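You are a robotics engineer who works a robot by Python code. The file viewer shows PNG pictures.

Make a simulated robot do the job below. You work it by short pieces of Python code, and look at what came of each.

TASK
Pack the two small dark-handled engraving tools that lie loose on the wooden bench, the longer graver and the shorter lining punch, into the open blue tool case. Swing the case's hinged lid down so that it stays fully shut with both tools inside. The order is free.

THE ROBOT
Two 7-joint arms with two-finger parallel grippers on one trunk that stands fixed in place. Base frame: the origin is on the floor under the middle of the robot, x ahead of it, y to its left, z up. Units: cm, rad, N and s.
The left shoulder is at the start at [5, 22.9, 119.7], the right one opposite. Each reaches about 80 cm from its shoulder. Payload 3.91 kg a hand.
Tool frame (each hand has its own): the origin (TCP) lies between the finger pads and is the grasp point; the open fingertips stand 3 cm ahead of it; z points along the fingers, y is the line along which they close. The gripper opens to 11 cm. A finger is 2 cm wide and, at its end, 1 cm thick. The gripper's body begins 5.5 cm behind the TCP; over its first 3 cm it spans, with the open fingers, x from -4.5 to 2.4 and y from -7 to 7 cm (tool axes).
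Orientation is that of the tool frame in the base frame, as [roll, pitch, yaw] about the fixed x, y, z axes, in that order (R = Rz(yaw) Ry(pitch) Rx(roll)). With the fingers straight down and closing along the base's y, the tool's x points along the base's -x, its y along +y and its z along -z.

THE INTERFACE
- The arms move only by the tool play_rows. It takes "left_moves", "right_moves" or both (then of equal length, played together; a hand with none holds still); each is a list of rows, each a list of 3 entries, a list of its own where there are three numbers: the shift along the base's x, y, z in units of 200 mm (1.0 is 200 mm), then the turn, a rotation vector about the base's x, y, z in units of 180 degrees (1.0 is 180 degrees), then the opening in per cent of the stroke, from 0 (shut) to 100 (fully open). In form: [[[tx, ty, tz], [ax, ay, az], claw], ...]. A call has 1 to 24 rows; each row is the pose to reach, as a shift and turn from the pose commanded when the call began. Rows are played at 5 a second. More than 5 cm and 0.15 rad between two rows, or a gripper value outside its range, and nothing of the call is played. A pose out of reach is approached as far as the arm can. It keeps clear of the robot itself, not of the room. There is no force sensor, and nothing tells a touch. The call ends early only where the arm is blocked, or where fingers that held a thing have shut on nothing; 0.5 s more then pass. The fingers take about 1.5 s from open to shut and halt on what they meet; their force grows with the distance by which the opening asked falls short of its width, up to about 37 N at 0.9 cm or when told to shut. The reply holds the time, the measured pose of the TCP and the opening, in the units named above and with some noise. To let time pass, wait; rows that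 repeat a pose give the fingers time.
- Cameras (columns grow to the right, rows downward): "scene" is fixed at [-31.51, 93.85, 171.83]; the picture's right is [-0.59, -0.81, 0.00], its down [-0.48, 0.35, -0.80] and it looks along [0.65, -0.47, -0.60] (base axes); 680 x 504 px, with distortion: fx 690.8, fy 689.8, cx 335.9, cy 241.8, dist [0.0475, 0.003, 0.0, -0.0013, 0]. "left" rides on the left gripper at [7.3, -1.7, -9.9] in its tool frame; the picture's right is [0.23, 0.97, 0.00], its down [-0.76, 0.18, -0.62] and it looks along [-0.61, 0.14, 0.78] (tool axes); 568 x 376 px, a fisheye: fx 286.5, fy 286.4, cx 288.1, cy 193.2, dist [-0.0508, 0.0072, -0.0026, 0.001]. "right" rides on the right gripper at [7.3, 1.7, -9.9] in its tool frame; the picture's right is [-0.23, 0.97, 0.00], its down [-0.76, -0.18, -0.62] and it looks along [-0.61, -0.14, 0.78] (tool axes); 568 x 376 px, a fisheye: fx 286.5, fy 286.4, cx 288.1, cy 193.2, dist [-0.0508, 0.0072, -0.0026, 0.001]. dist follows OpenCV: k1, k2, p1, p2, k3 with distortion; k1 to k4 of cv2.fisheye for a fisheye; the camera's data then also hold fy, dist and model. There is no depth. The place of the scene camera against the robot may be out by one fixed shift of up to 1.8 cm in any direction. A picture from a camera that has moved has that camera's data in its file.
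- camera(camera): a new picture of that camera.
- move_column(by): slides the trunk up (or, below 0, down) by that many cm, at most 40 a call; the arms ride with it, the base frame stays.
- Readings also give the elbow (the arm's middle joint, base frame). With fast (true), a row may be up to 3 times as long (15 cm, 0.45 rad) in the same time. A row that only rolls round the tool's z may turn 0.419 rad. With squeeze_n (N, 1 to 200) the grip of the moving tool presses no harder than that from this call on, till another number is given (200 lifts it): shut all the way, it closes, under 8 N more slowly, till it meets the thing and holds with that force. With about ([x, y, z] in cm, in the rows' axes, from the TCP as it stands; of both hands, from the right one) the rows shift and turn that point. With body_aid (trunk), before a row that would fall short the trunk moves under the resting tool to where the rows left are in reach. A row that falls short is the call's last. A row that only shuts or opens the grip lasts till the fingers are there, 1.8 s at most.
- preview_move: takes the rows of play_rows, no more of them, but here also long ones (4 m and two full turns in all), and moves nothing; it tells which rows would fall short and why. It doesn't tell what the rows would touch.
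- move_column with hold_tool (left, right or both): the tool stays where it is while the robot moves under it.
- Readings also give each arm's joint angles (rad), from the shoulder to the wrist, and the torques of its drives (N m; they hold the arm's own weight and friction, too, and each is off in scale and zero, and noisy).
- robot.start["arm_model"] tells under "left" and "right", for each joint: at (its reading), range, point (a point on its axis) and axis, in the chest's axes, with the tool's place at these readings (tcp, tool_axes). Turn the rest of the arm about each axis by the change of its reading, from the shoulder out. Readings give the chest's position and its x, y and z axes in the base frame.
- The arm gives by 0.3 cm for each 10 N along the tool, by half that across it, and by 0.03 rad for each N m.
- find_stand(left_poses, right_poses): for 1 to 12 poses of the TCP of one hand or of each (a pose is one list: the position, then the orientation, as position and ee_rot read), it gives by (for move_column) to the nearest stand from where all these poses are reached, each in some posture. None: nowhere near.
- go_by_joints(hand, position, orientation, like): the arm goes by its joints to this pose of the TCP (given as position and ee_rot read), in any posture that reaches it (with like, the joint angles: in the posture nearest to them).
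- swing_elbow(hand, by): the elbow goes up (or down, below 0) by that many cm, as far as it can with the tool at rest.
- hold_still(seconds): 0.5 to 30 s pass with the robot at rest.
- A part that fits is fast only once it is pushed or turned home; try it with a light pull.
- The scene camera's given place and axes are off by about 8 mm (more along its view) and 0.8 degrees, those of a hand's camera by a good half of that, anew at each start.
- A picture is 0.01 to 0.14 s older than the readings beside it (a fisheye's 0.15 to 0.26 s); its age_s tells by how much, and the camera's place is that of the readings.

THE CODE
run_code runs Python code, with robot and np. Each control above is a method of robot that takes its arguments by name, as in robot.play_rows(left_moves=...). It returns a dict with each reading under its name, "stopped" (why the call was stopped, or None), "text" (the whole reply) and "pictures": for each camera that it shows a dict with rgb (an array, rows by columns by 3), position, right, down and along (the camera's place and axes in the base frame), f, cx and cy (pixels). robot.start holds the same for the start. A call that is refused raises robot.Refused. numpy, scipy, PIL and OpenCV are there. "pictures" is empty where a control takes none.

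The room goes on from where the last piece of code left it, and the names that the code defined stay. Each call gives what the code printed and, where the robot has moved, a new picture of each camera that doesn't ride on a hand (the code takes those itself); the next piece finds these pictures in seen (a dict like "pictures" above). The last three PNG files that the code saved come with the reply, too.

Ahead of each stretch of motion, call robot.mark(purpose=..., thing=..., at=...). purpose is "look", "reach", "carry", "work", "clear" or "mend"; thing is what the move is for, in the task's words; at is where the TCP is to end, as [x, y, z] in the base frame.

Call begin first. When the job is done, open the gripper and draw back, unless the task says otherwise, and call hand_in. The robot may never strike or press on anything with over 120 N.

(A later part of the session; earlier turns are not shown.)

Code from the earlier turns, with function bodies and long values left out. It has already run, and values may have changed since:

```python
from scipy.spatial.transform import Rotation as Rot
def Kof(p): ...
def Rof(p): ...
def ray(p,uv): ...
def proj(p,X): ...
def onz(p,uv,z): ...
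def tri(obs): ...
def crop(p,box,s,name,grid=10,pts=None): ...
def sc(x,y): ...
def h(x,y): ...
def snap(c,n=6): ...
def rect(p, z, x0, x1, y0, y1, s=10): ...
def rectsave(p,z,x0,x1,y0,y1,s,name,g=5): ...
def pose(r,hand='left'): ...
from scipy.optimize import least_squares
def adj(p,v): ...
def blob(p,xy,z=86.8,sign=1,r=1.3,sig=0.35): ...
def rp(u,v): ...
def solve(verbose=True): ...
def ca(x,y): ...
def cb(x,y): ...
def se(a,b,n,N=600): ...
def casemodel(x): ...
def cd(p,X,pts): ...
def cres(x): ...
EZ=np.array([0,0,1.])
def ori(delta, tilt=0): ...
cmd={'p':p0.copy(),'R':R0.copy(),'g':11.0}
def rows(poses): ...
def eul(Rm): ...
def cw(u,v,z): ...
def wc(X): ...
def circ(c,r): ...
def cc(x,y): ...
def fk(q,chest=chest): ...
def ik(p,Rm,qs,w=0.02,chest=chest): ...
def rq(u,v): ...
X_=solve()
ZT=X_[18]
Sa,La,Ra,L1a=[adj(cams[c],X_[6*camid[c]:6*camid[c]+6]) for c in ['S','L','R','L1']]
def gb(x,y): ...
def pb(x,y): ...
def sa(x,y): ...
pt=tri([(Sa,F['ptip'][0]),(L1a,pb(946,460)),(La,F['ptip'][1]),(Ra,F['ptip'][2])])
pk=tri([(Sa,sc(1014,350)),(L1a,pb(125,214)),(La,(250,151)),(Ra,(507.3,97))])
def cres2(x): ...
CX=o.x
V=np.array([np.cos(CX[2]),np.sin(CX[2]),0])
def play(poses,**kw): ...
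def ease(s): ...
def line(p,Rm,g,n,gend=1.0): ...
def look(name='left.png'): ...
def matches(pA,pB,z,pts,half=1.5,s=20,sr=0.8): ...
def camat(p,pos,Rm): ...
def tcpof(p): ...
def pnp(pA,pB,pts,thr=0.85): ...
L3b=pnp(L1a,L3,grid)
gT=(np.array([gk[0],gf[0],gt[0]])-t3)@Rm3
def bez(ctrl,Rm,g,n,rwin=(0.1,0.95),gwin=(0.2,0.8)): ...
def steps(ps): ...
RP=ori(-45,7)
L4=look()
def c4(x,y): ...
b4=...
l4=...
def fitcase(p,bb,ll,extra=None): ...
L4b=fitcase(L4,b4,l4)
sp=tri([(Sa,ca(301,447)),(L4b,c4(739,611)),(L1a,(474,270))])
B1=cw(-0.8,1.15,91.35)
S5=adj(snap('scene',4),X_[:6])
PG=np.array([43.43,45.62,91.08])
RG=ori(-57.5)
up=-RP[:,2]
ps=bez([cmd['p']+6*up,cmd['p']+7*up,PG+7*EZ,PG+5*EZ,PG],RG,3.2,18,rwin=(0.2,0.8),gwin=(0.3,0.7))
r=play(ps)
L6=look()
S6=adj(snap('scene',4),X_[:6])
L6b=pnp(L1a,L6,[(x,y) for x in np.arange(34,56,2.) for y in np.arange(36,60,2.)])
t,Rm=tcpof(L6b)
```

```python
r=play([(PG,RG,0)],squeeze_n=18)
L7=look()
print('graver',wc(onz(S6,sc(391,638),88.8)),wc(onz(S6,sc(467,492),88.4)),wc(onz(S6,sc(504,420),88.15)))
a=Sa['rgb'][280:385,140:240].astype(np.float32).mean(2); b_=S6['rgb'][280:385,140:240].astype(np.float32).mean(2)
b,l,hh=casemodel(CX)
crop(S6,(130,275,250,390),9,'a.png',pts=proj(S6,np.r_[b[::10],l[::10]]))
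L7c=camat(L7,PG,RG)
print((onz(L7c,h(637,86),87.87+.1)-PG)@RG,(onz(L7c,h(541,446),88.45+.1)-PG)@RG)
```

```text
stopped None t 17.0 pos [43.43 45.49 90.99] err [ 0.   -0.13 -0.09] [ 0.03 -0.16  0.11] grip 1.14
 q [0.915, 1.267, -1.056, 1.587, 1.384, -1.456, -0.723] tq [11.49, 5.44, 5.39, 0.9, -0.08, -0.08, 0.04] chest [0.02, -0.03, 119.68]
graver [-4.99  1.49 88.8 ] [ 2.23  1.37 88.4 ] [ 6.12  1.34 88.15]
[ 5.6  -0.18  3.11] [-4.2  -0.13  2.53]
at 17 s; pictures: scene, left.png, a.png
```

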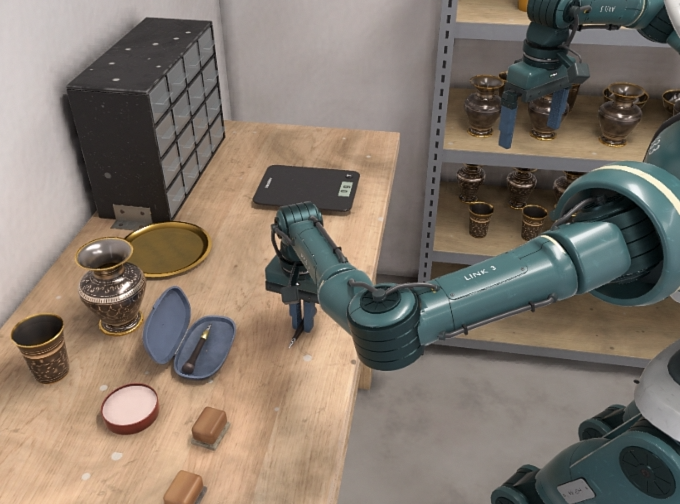

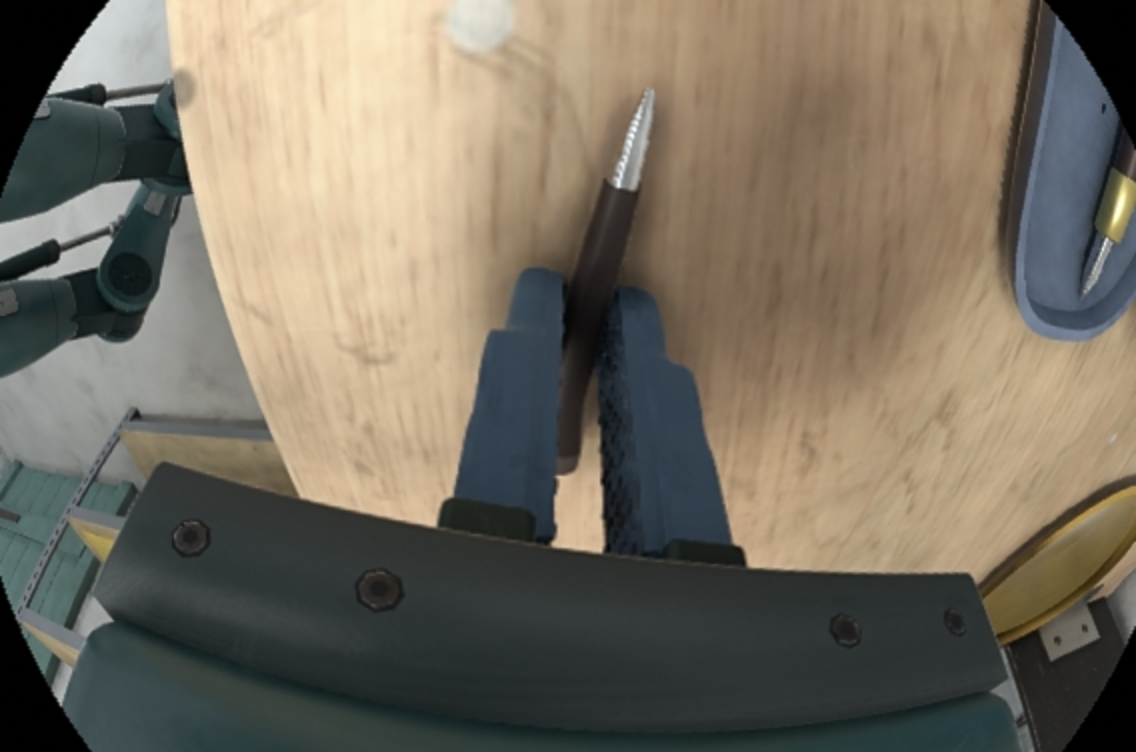

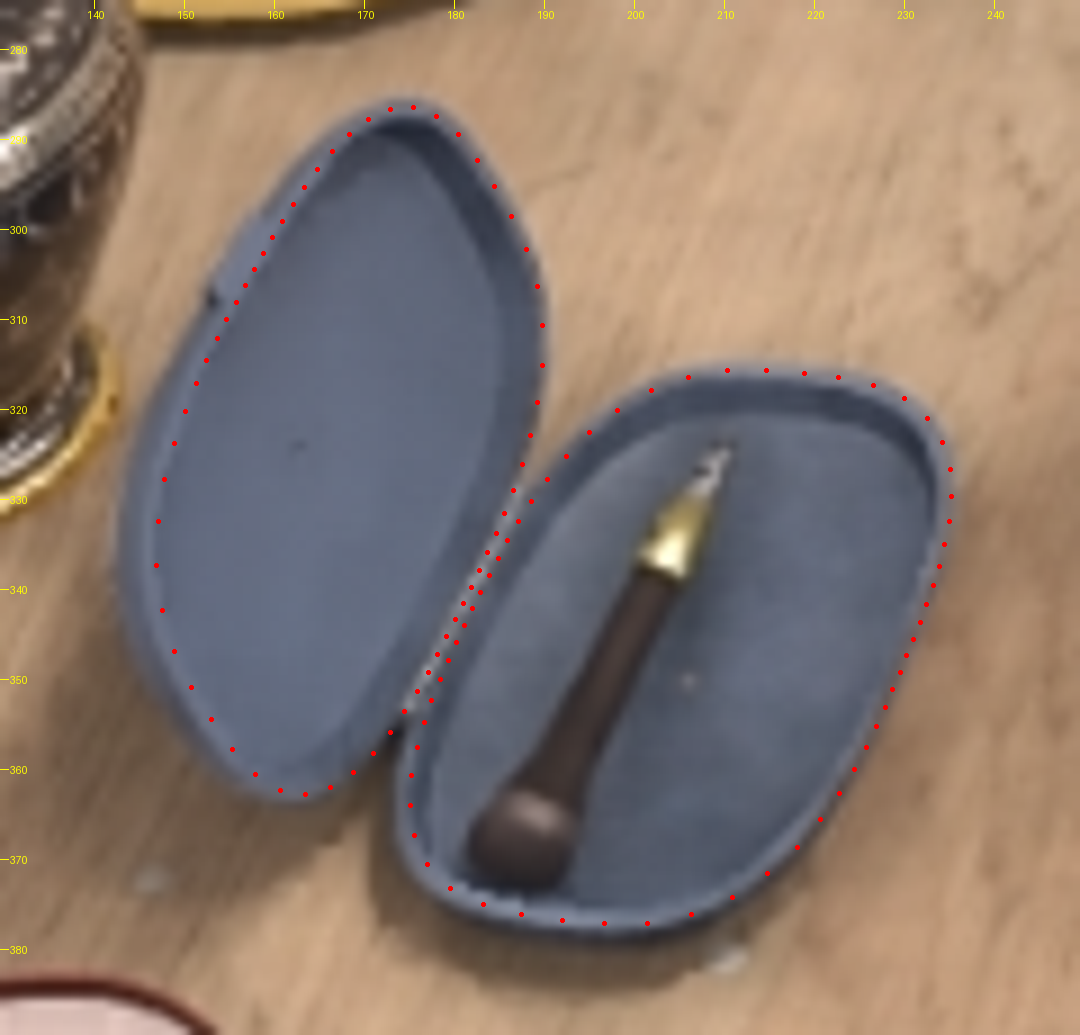

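```python
RQ=ori(-45); A2=cw(0.1,-1.42,93.4)
ps=bez([cmd['p']+6*EZ,cmd['p']+6*EZ,A2+3.5*EZ,A2],RQ,0,14,rwin=(0.2,0.9))
print(steps(ps))
robot.mark(purpose='carry',thing='the shorter lining punch',at=list(map(float,A2)))
r=play(ps)
L8=look(); L8c=camat(L8,cmd['p'],cmd['R'])
crop(L8c,(150,0,568,300),3,'a.png',pts=proj(L8c,np.r_[b[::10],l[::10]]))
S8=adj(snap('scene',4),X_[:6]); crop(S8,(110,240,330,400),5,'b.png')
```

```text
(np.float64(2.3886579866078512), 0.028837490329033516)
stopped None t 20.1 pos [47.41 60.76 93.45] err [0.17 0.01 0.05] [-0.19  0.02 -0.3 ] grip 1.13
 q [1.091, 1.096, -0.972, 0.84, 1.306, -1.55, -1.107] tq [13.4, 5.26, 4.04, 1.64, -0.1, 0.03, 0.09] chest [0.02, -0.02, 119.68]
at 20 s; pictures: scene, left.png, a.png, b.png
```

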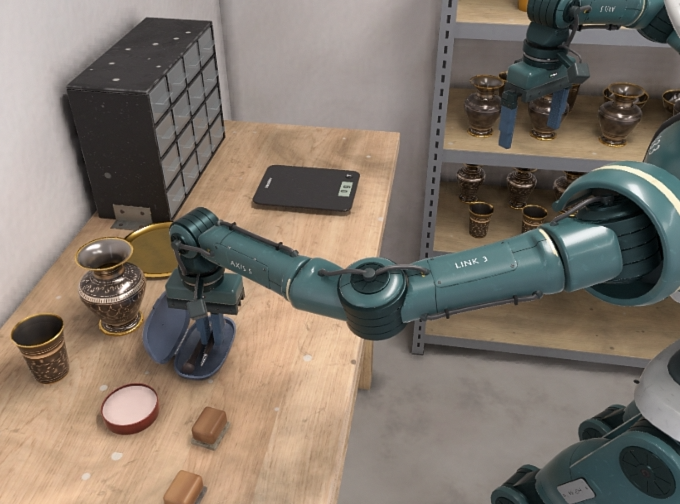

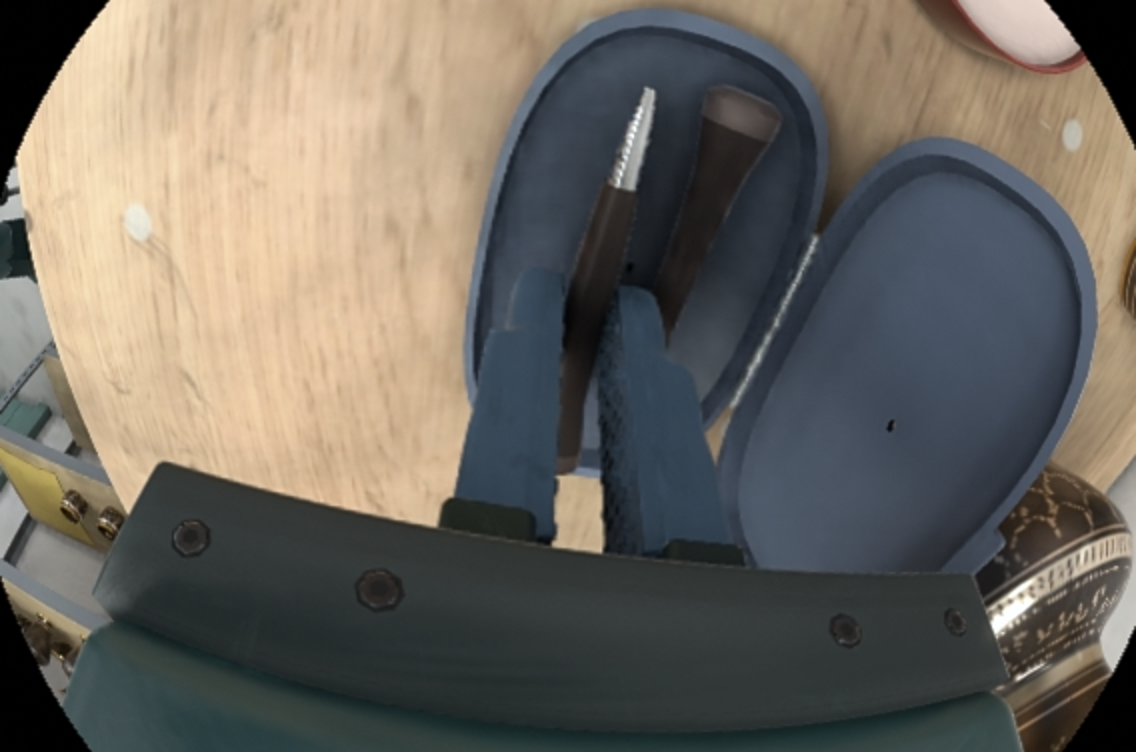

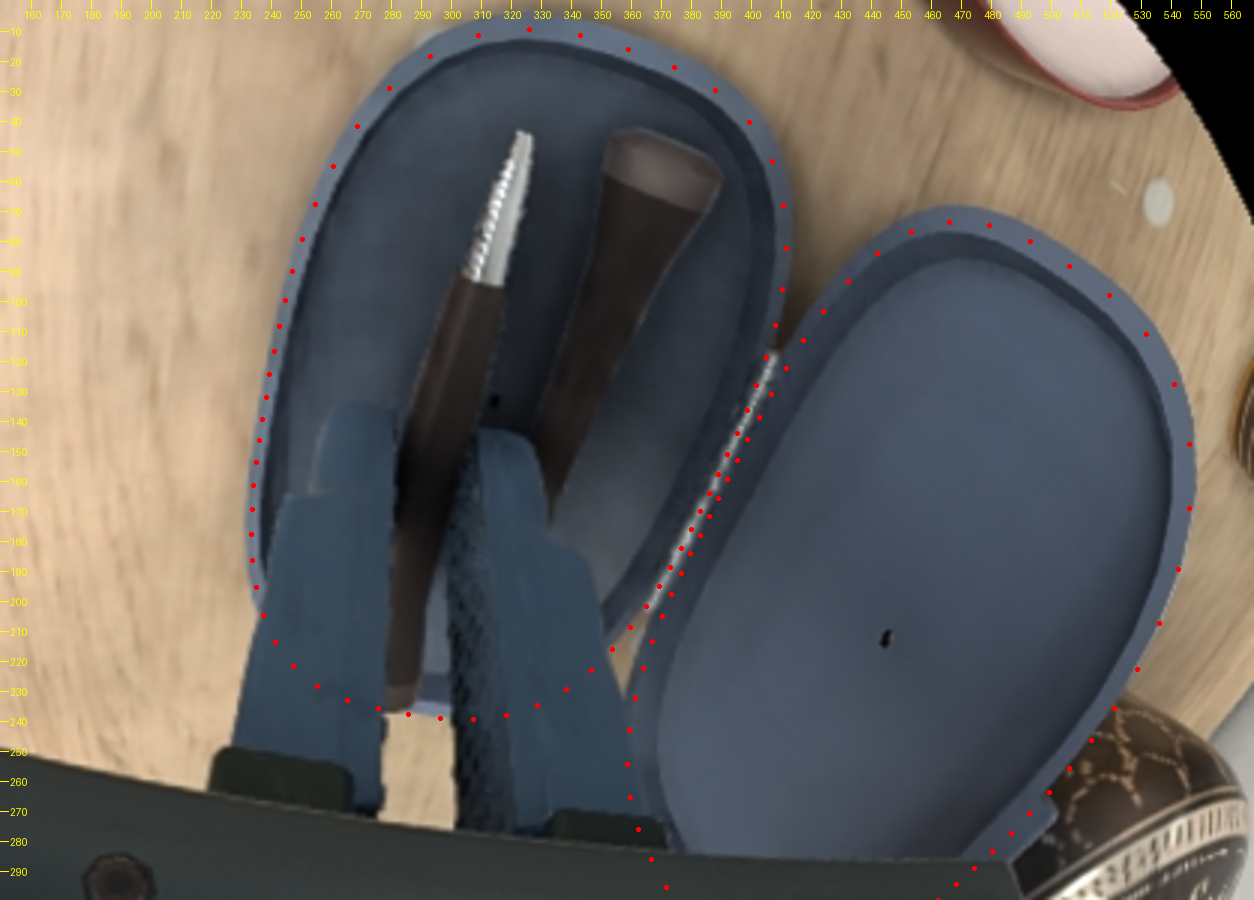

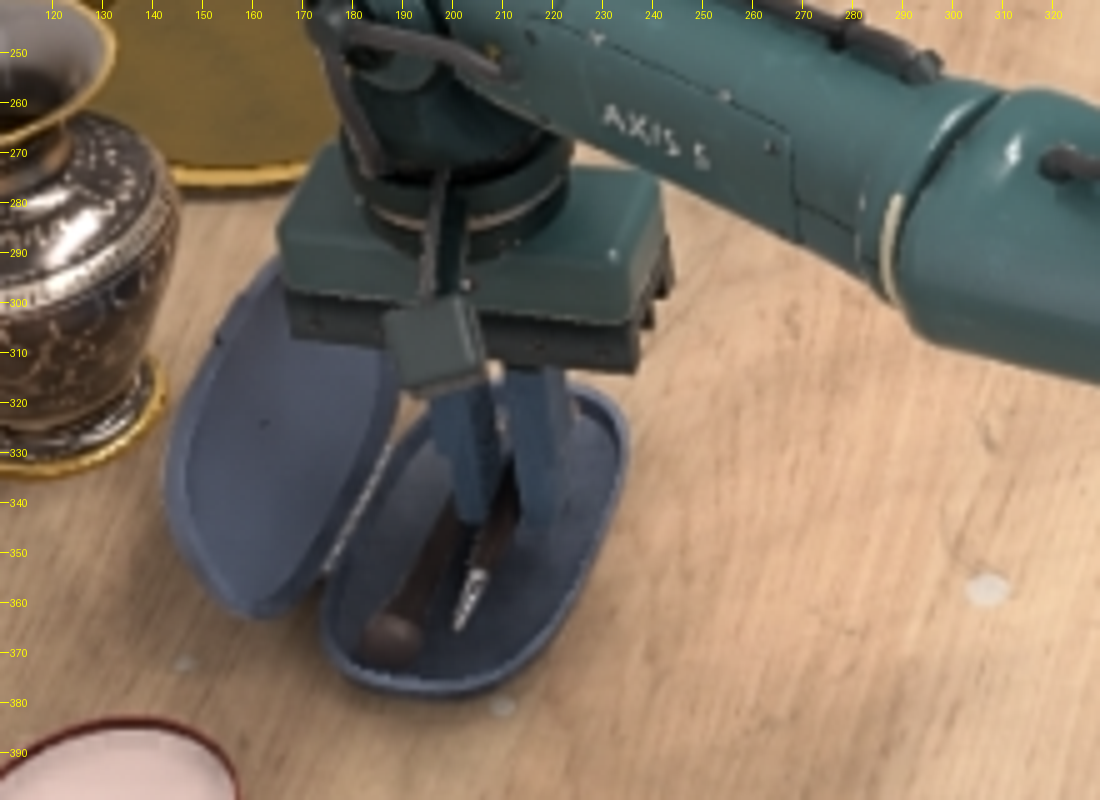

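```python
print('graver edge',wc(onz(L8c,c4(540,420),88.5)),'near wall',wc(onz(L8c,c4(268,440),89.16)))
B2=cw(0.1,-1.48,91.55)
robot.mark(purpose='carry',thing='the shorter lining punch',at=list(map(float,B2)))
r=play(line(B2,RQ,0,4))
robot.mark(purpose='clear',thing='the shorter lining punch',at=list(map(float,B2)))
r=play([(B2,RQ,1.9)])
L9=look()
S9=adj(snap('scene',4),X_[:6]); crop(S9,(110,240,330,400),5,'b.png')
# lid shell: back outline for several thicknesses
th=CX[7]; nb=np.sin(th)*V+np.cos(th)*EZ
crop(S6,(130,275,200,375),10,'a.png',pts=proj(S6,np.r_[l[::8]+0.1*V+1.0*nb,l[::8]+0.1*V+1.6*nb]))
print('lid speck depth',(sp[0]-cw(0,CX[8],CX[6]))@nb)
```

```text
graver edge [-0.3  0.7 88.5] near wall [ 0.86 -4.   89.16]
stopped None t 21.4 pos [47.34 60.71 91.61] err [0.15 0.01 0.06] [-0.19  0.02 -0.07] grip 1.13
 q [1.056, 1.084, -0.97, 0.829, 1.309, -1.513, -1.107] tq [14.63, 5.19, 3.99, 1.32, -0.1, -0.08, -0.02] chest [0.03, -0.02, 119.68]
stopped None t 21.9 pos [47.33 60.7  91.6 ] err [ 0.14 -0.    0.05] [-0.19  0.02 -0.07] grip 1.89
 q [1.056, 1.082, -0.97, 0.827, 1.309, -1.513, -1.107] tq [14.11, 5.24, 3.96, 1.31, -0.07, 0.0, 0.01] chest [0.02, -0.03, 119.68]
lid speck depth 1.2954819349616022
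at 22 s; pictures: scene, left.png, b.png, a.png
```

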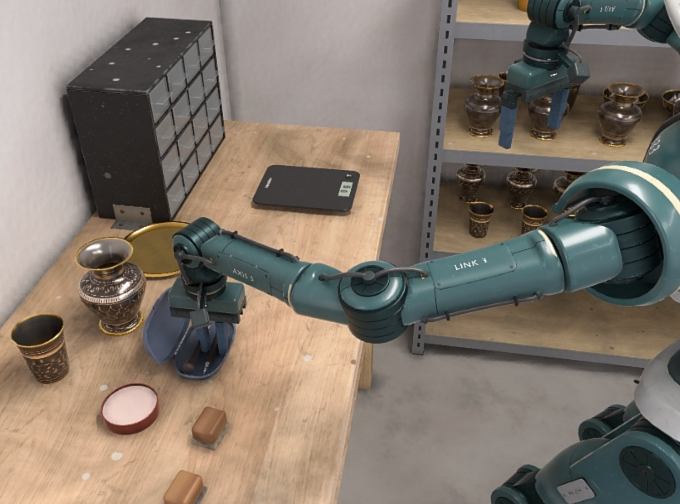

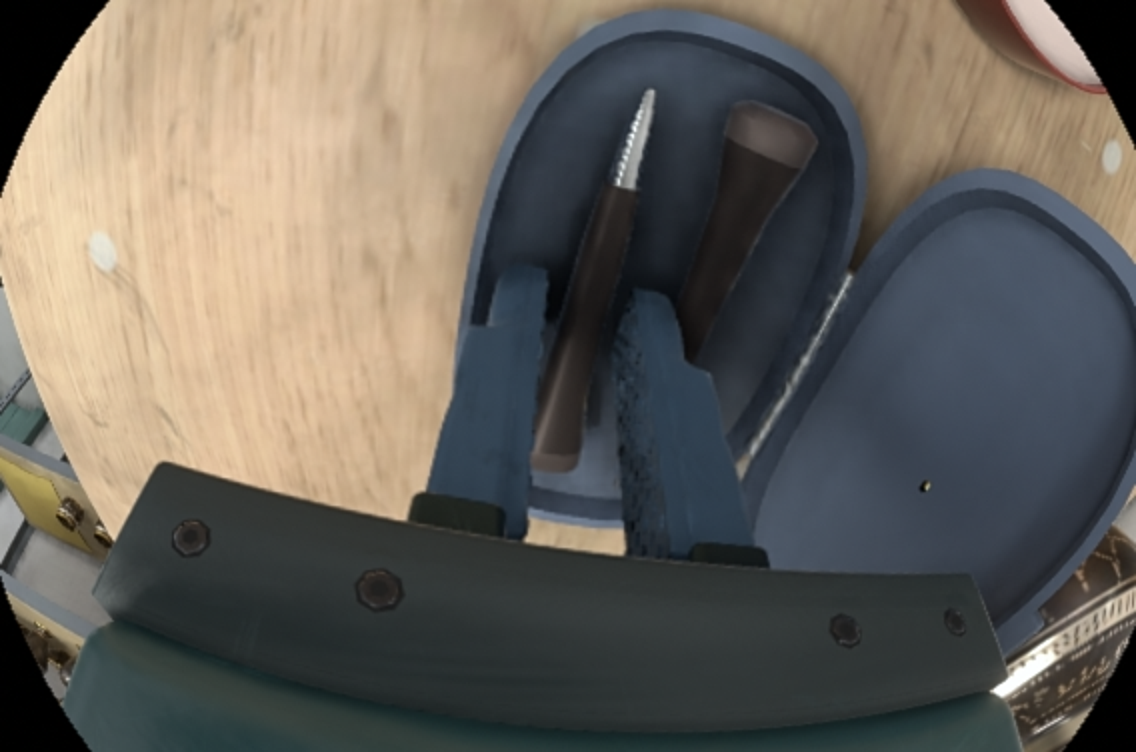

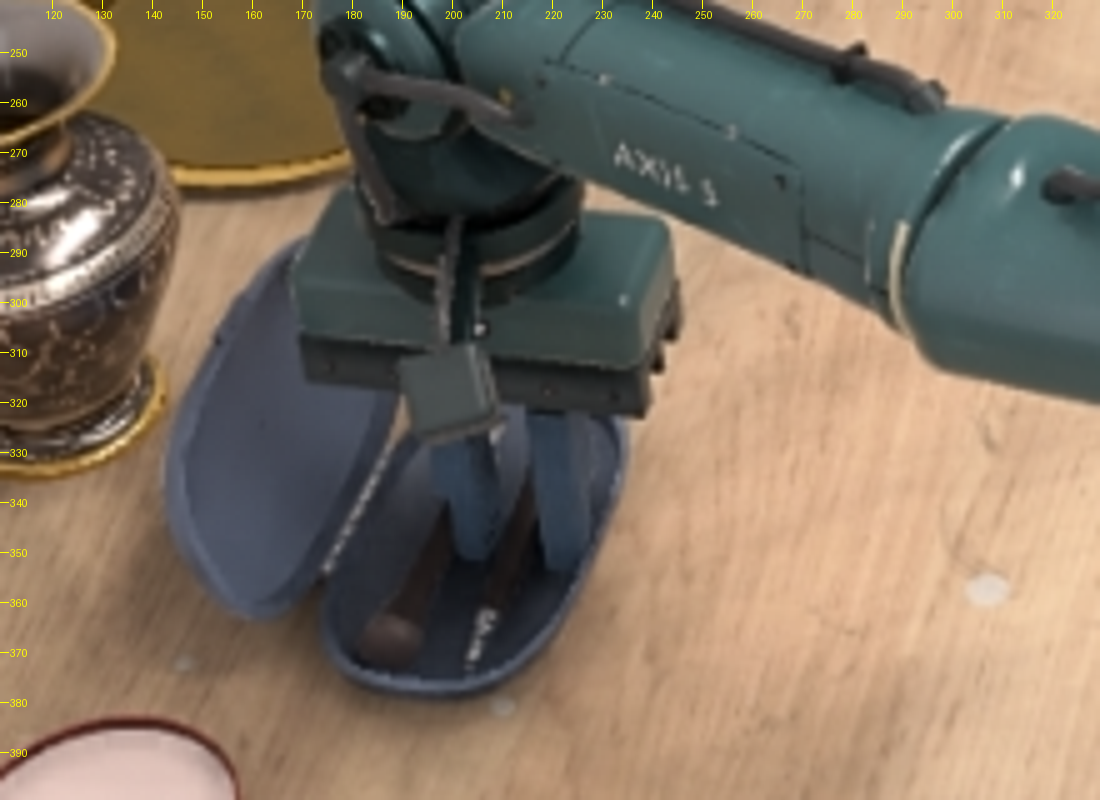

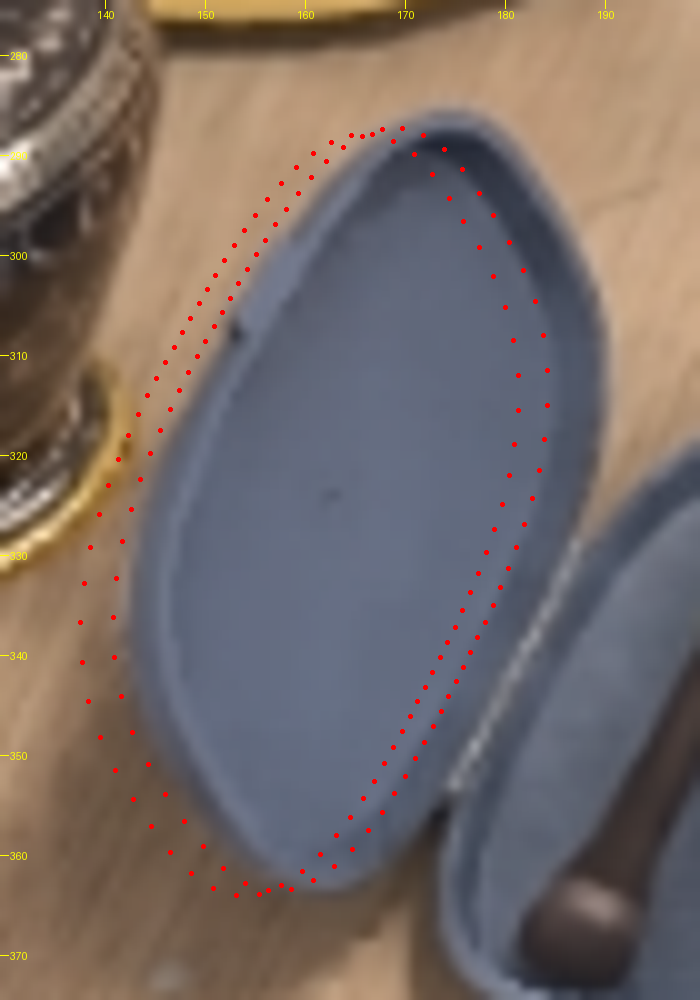

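```python
H2=np.array([4.38,89.16]); TIP=3.3
prof=np.array([[0,0],[0,.7],[1.2,1.25],[2.6,1.5],[4.3,1.6],[6,1.5],[7.4,1.25],[8.6,.7],[8.95,.4],[8.95,0],[0,0]])
def dense(P_,n=25): return np.concatenate([np.linspace(a,b,n) for a,b in zip(P_,P_[1:])])
def lid2(thd,pts=None):
    t=np.radians(thd); d=np.array([-np.cos(t),np.sin(t)]); n=np.array([np.sin(t),np.cos(t)])
    q=dense(prof) if pts is None else np.atleast_2d(pts); return H2+q[:,:1]*d+q[:,1:]*n
def fing(p,Rm,g,s):
    o=np.array([[0,-5.5],[0,TIP],[.8,TIP],[1,TIP-.3],[1.05,.5],[1.6,0],[1.6,-5.5]]); o=dense(o)
    return wc(p+np.c_[0*o[:,0],s*(g/2+o[:,0]),o[:,1]]@Rm.T)[:,1:]
from scipy.spatial.distance import cdist
UH=-0.2
def tcp_from_tip(vz,tilt):
    Rm=ori(-45,tilt); return cw(UH,vz[0],vz[1])-Rm@np.array([0,5.5,TIP]),Rm
HK,RH=tcp_from_tip((9.15,95.1),12); print(wc(HK))
ps=bez([cw(0.1,-1.48,98.5),cw(0.1,-2.0,102),cw(0,-0.5,104.5),HK-4.8*RH[:,2]+0.6*V,HK],RH,11,20,rwin=(0.25,0.75),gwin=(0.15,0.55))
print(steps(ps))
for p,Rm,g in ps: print(wc(p),round(g,1),fing(p,Rm,g,1)[24],round(cdist(fing(p,Rm,g,1),lid2(109.7)).min(),2))
def contact(thd,rt=6.6):
    tilt=12*np.clip((thd-55)/55,0,1)
    for t in np.arange(4,1,-.02):
        p,Rm=tcp_from_tip(lid2(thd,[rt,t])[0],tilt)
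        if cdist(fing(p,Rm,11,1),lid2(thd)).min()<0.06: break
    return p,Rm,t
def fing(p,Rm,g,s):
    o=np.array([[0,-5.5],[0,0],[0,1.6],[0,TIP],[.8,TIP],[1,TIP-.3],[1.05,.5],[1.6,0],[1.6,-5.5]]); o=dense(o,30)
    return wc(p+np.c_[0*o[:,0],s*(g/2+o[:,0]),o[:,1]]@Rm.T)[:,1:]
sw=[]
for thd in [109.7,100,90,80,70,60,50,40,30,20,10,0]:
    p,Rm,t=contact(thd); sw.append((p,Rm,11))
    print(thd,wc(p),round(t,2),'near finger radius',np.linalg.norm(fing(p,Rm,11,-1)-H2,axis=1).min().round(1))
print(robot.preview_move(left_moves=rows(ps[1::2]+sw))['text'])
```

```text
[-0.2   3.08 97.18]
(np.float64(1.2510711480013177), 0.026975808918824413)
[ 0.1  -1.48 92.52] 1.9 [-0.53 89.22] 3.93
[ 0.1  -1.49 93.64] 1.9 [-0.54 90.34] 4.19
[ 0.1  -1.51 94.85] 1.9 [-0.56 91.55] 4.62
[ 0.1  -1.52 96.1 ] 3.0 [ 0.  92.8] 4.51
[ 0.09 -1.51 97.34] 4.2 [ 0.58 94.04] 4.38
[ 0.09 -1.46 98.51] 5.3 [ 1.24 95.24] 4.17
[ 0.07 -1.35 99.57] 6.4 [ 1.98 96.37] 3.87
[  0.06  -1.16 100.49] 7.6 [ 2.8  97.39] 3.46
[  0.04  -0.89 101.22] 8.7 [ 3.71 98.27] 2.91
[  0.01  -0.54 101.74] 9.9 [ 4.71 98.97] 2.4
[ -0.02  -0.12 102.03] 11.0 [ 5.77 99.48] 2.16
[ -0.05   0.37 102.07] 11.0 [ 6.32 99.67] 2.23
[ -0.08   0.88 101.88] 11.0 [ 6.88 99.62] 2.09
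[ -0.11   1.39 101.48] 11.0 [ 7.43 99.32] 1.74
[ -0.14   1.87 100.9 ] 11.0 [ 7.94 98.81] 1.34
[ -0.16   2.28 100.18] 11.0 [ 8.35 98.1 ] 0.87
[-0.18  2.61 99.4 ] 11.0 [ 8.68 97.31] 0.8
[-0.19  2.85 98.59] 11.0 [ 8.92 96.51] 0.85
[-0.2   3.01 97.84] 11.0 [ 9.07 95.75] 0.85
[-0.2   3.08 97.18] 11.0 [ 9.15 95.1 ] 0.79
109.7 [-0.2   2.41 96.8 ] 1.98 near finger radius 7.4
100 [-0.2   1.12 97.7 ] 1.6 near finger radius 9.2
90 [-0.2  -0.07 98.3 ] 1.44 near finger radius 10.8
80 [-0.2  -1.14 98.67] 1.44 near finger radius 12.1
70 [-0.2  -2.2  98.84] 1.44 near finger radius 13.3
60 [-0.2  -3.23 98.79] 1.44 near finger radius 14.5
50 [-0.2  -4.26 98.44] 1.44 near finger radius 15.4
40 [-0.2  -5.25 97.81] 1.44 near finger radius 16.0
30 [-0.2  -6.12 97.01] 1.44 near finger radius 16.6
20 [-0.2  -6.83 96.07] 1.44 near finger radius 17.1
10 [-0.2  -7.37 95.02] 1.44 near finger radius 17.4
0 [-0.2  -7.72 94.02] 1.56 near finger radius 17.7
every row is in reach
at 22 s; pictures: scene
```

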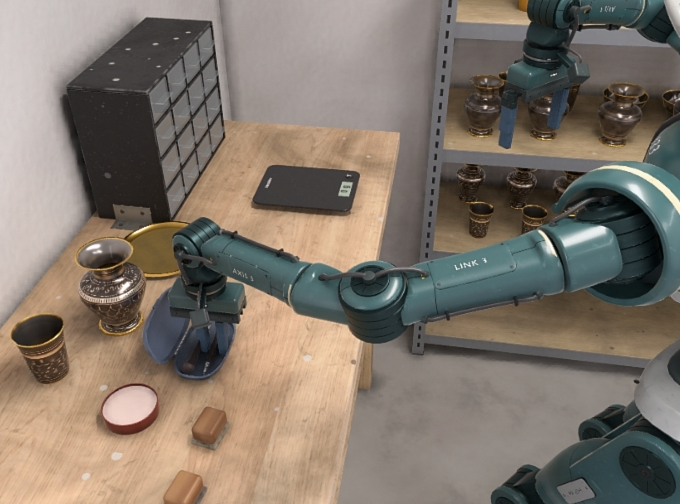

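```python
robot.mark(purpose='reach',thing="the case's hinged lid",at=list(map(float,HK)))
r=play(ps)
L10=look()
S10=adj(snap('scene',4),X_[:6]); crop(S10,(80,210,300,400),5,'b.png')
```

```text
stopped None t 26.4 pos [50.2  64.16 97.14] err [-0.01  0.02 -0.04] [ 0.09  0.07 -0.07] grip 10.99
 q [1.169, 1.103, -0.972, 0.834, 1.185, -1.435, -1.114] tq [13.61, 4.6, 4.06, 1.8, -0.1, 0.22, 0.07] chest [0.02, -0.03, 119.73]
at 26 s; pictures: scene, left.png, b.png
```

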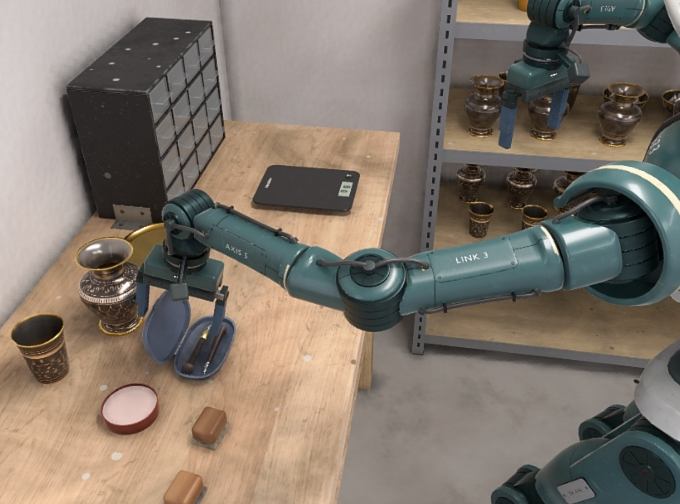

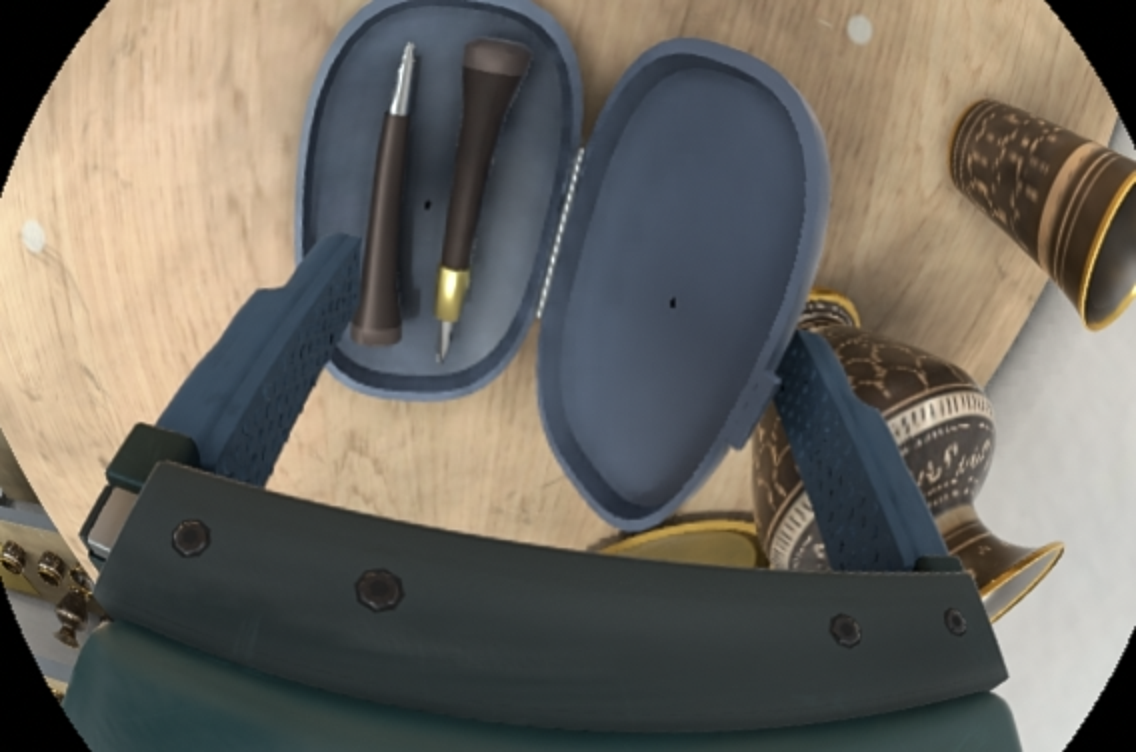

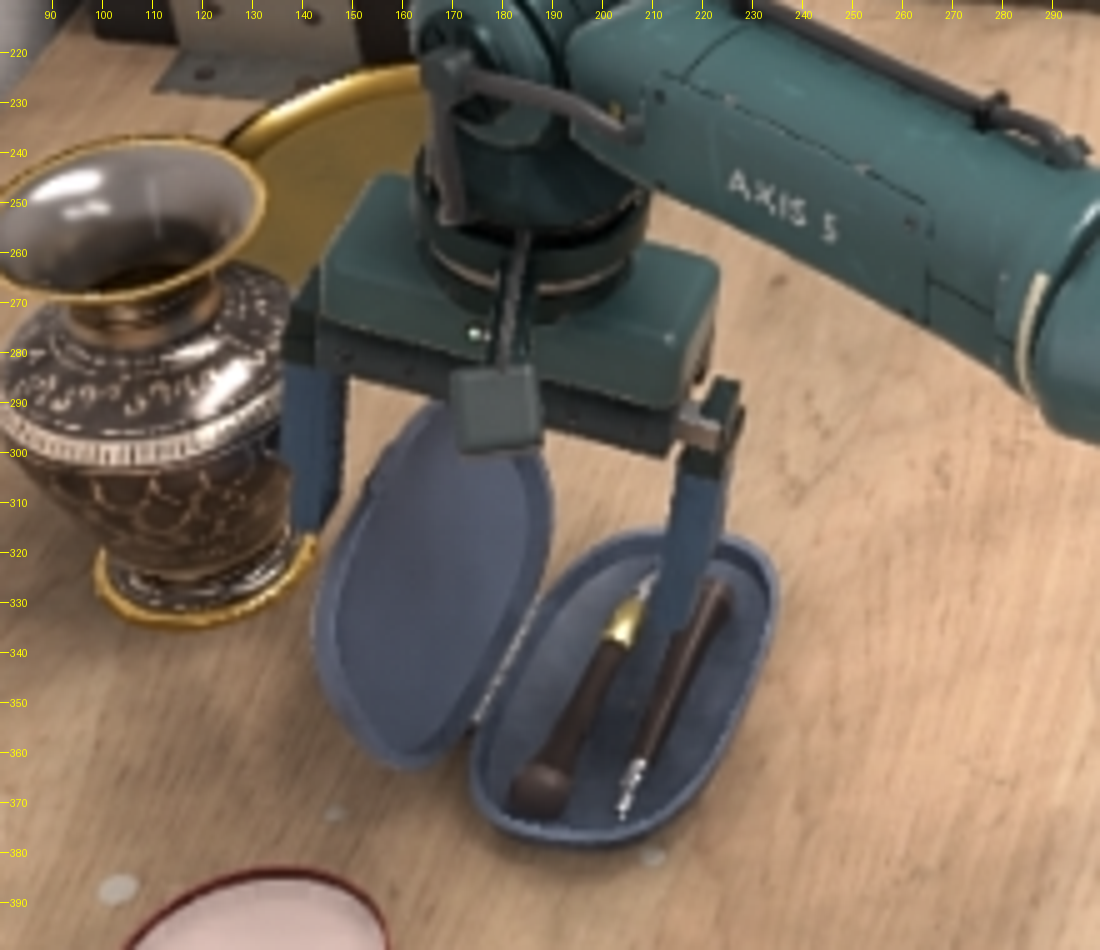

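```python
ps=[(cw(UH,2.35,97.15),RH,11)]+[contact(a)[:2]+(11,) for a in [103,96,89,82,74,66,58,50]]
robot.mark(purpose='work',thing="the case's hinged lid",at=list(map(float,ps[-1][0])))
r=play(ps)
L11=look()
S11=adj(snap('scene',4),X_[:6]); x=CX.copy(); x[7]=np.radians(50); b,l,hh=casemodel(x)
crop(S11,(110,230,300,400),6,'b.png',pts=proj(S11,np.r_[b[::15],l[::15]]+.1*V))
```

```text
stopped None t 28.7 pos [45.18 59.   98.48] err [0.16 0.05 0.04] [ 0.23 -0.15 -0.18] grip 10.99
 q [1.091, 1.229, -0.937, 1.103, 1.349, -1.656, -0.974] tq [12.89, 4.54, 4.77, 1.02, -0.1, -0.12, 0.03] chest [0.02, -0.03, 119.73]
at 29 s; pictures: scene, left.png, b.png
```

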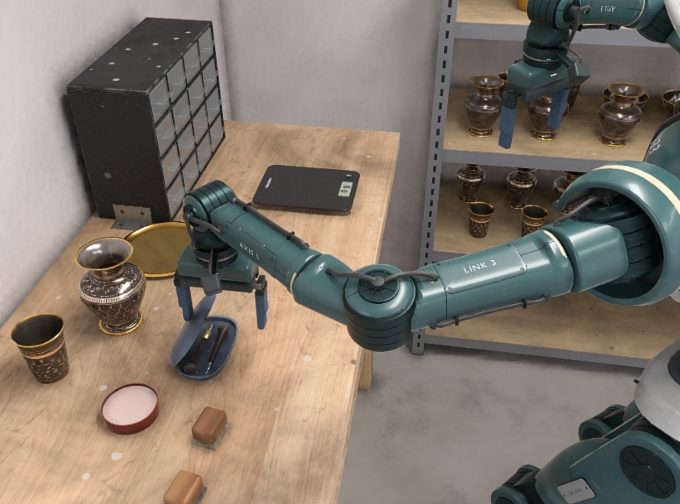

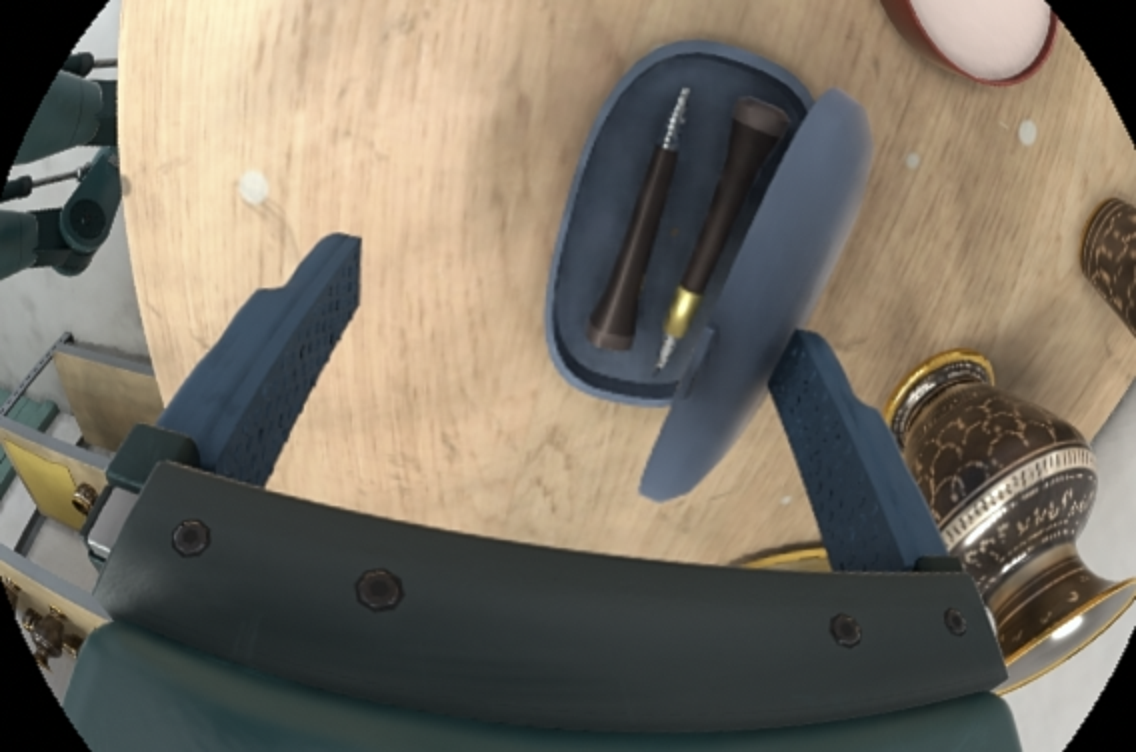

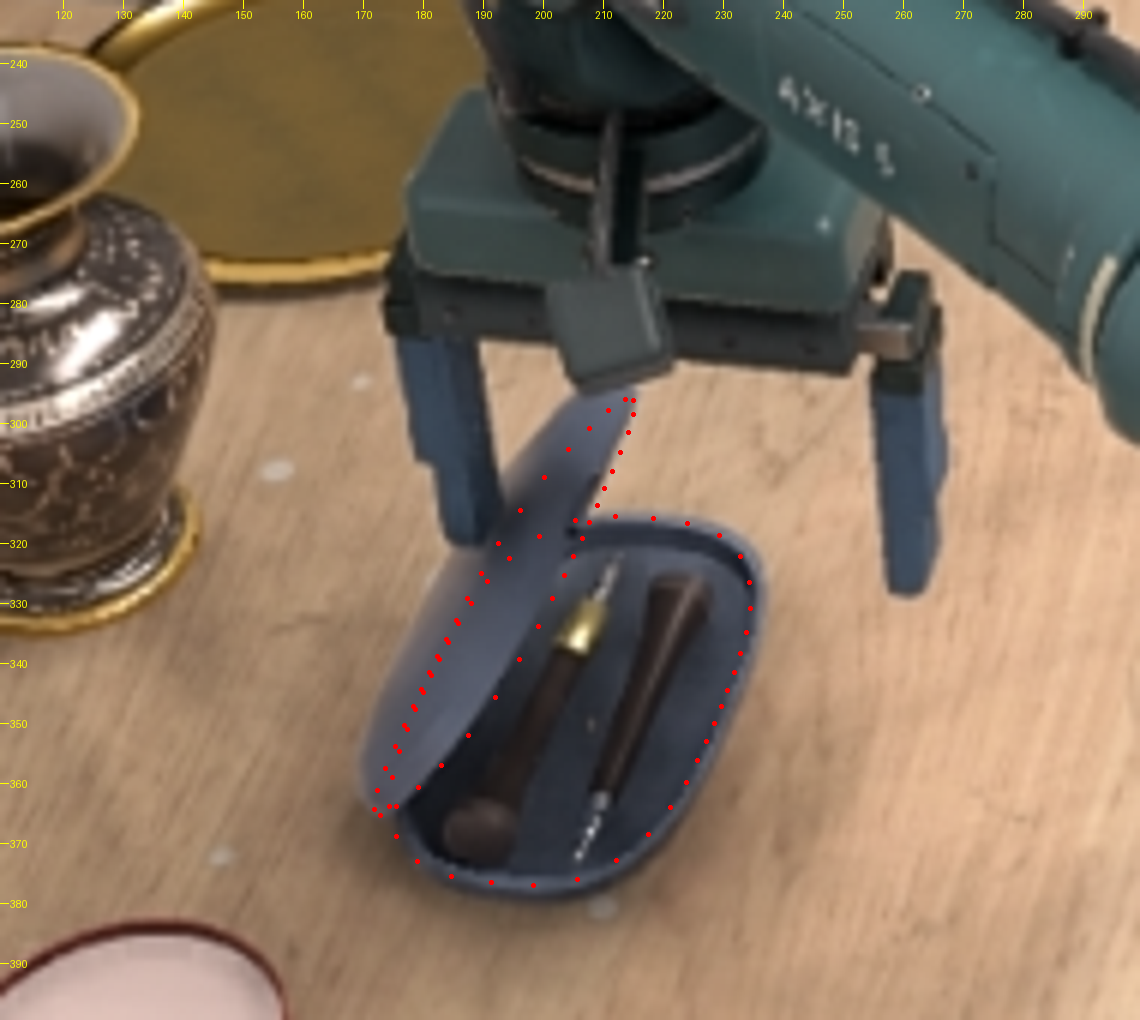

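```python
H2=np.array([4.15,89.16])
ps=[contact(a)[:2]+(11,) for a in [45,38,30,22,15,9,4,0]]
ps[-1]=(ps[-1][0]-0.1*EZ,ps[-1][1],11)
print([wc(p[0]) for p in ps[-3:]])
robot.mark(purpose='work',thing="the case's hinged lid",at=list(map(float,ps[-1][0])))
r=play(ps)
L12=look()
S12=adj(snap('scene',4),X_[:6]); crop(S12,(130,260,290,400),7,'b.png')
crop(L12,(290,10,490,270),4,'a.png')
```

```text
[array([-0.2 , -7.64, 94.93]), array([-0.2 , -7.83, 94.42]), array([-0.2 , -7.95, 93.92])]
stopped None t 30.6 pos [42.41 56.38 94.22] err [0.   0.04 0.3 ] [ 0.35 -0.51 -0.13] grip 10.99
 q [0.908, 1.342, -0.955, 1.332, 1.438, -1.496, -0.838] tq [7.43, 5.78, 3.72, 0.65, -0.01, -0.27, 0.14] chest [-0.06, -0.06, 119.77]
at 31 s; pictures: scene, left.png, b.png, a.png
```

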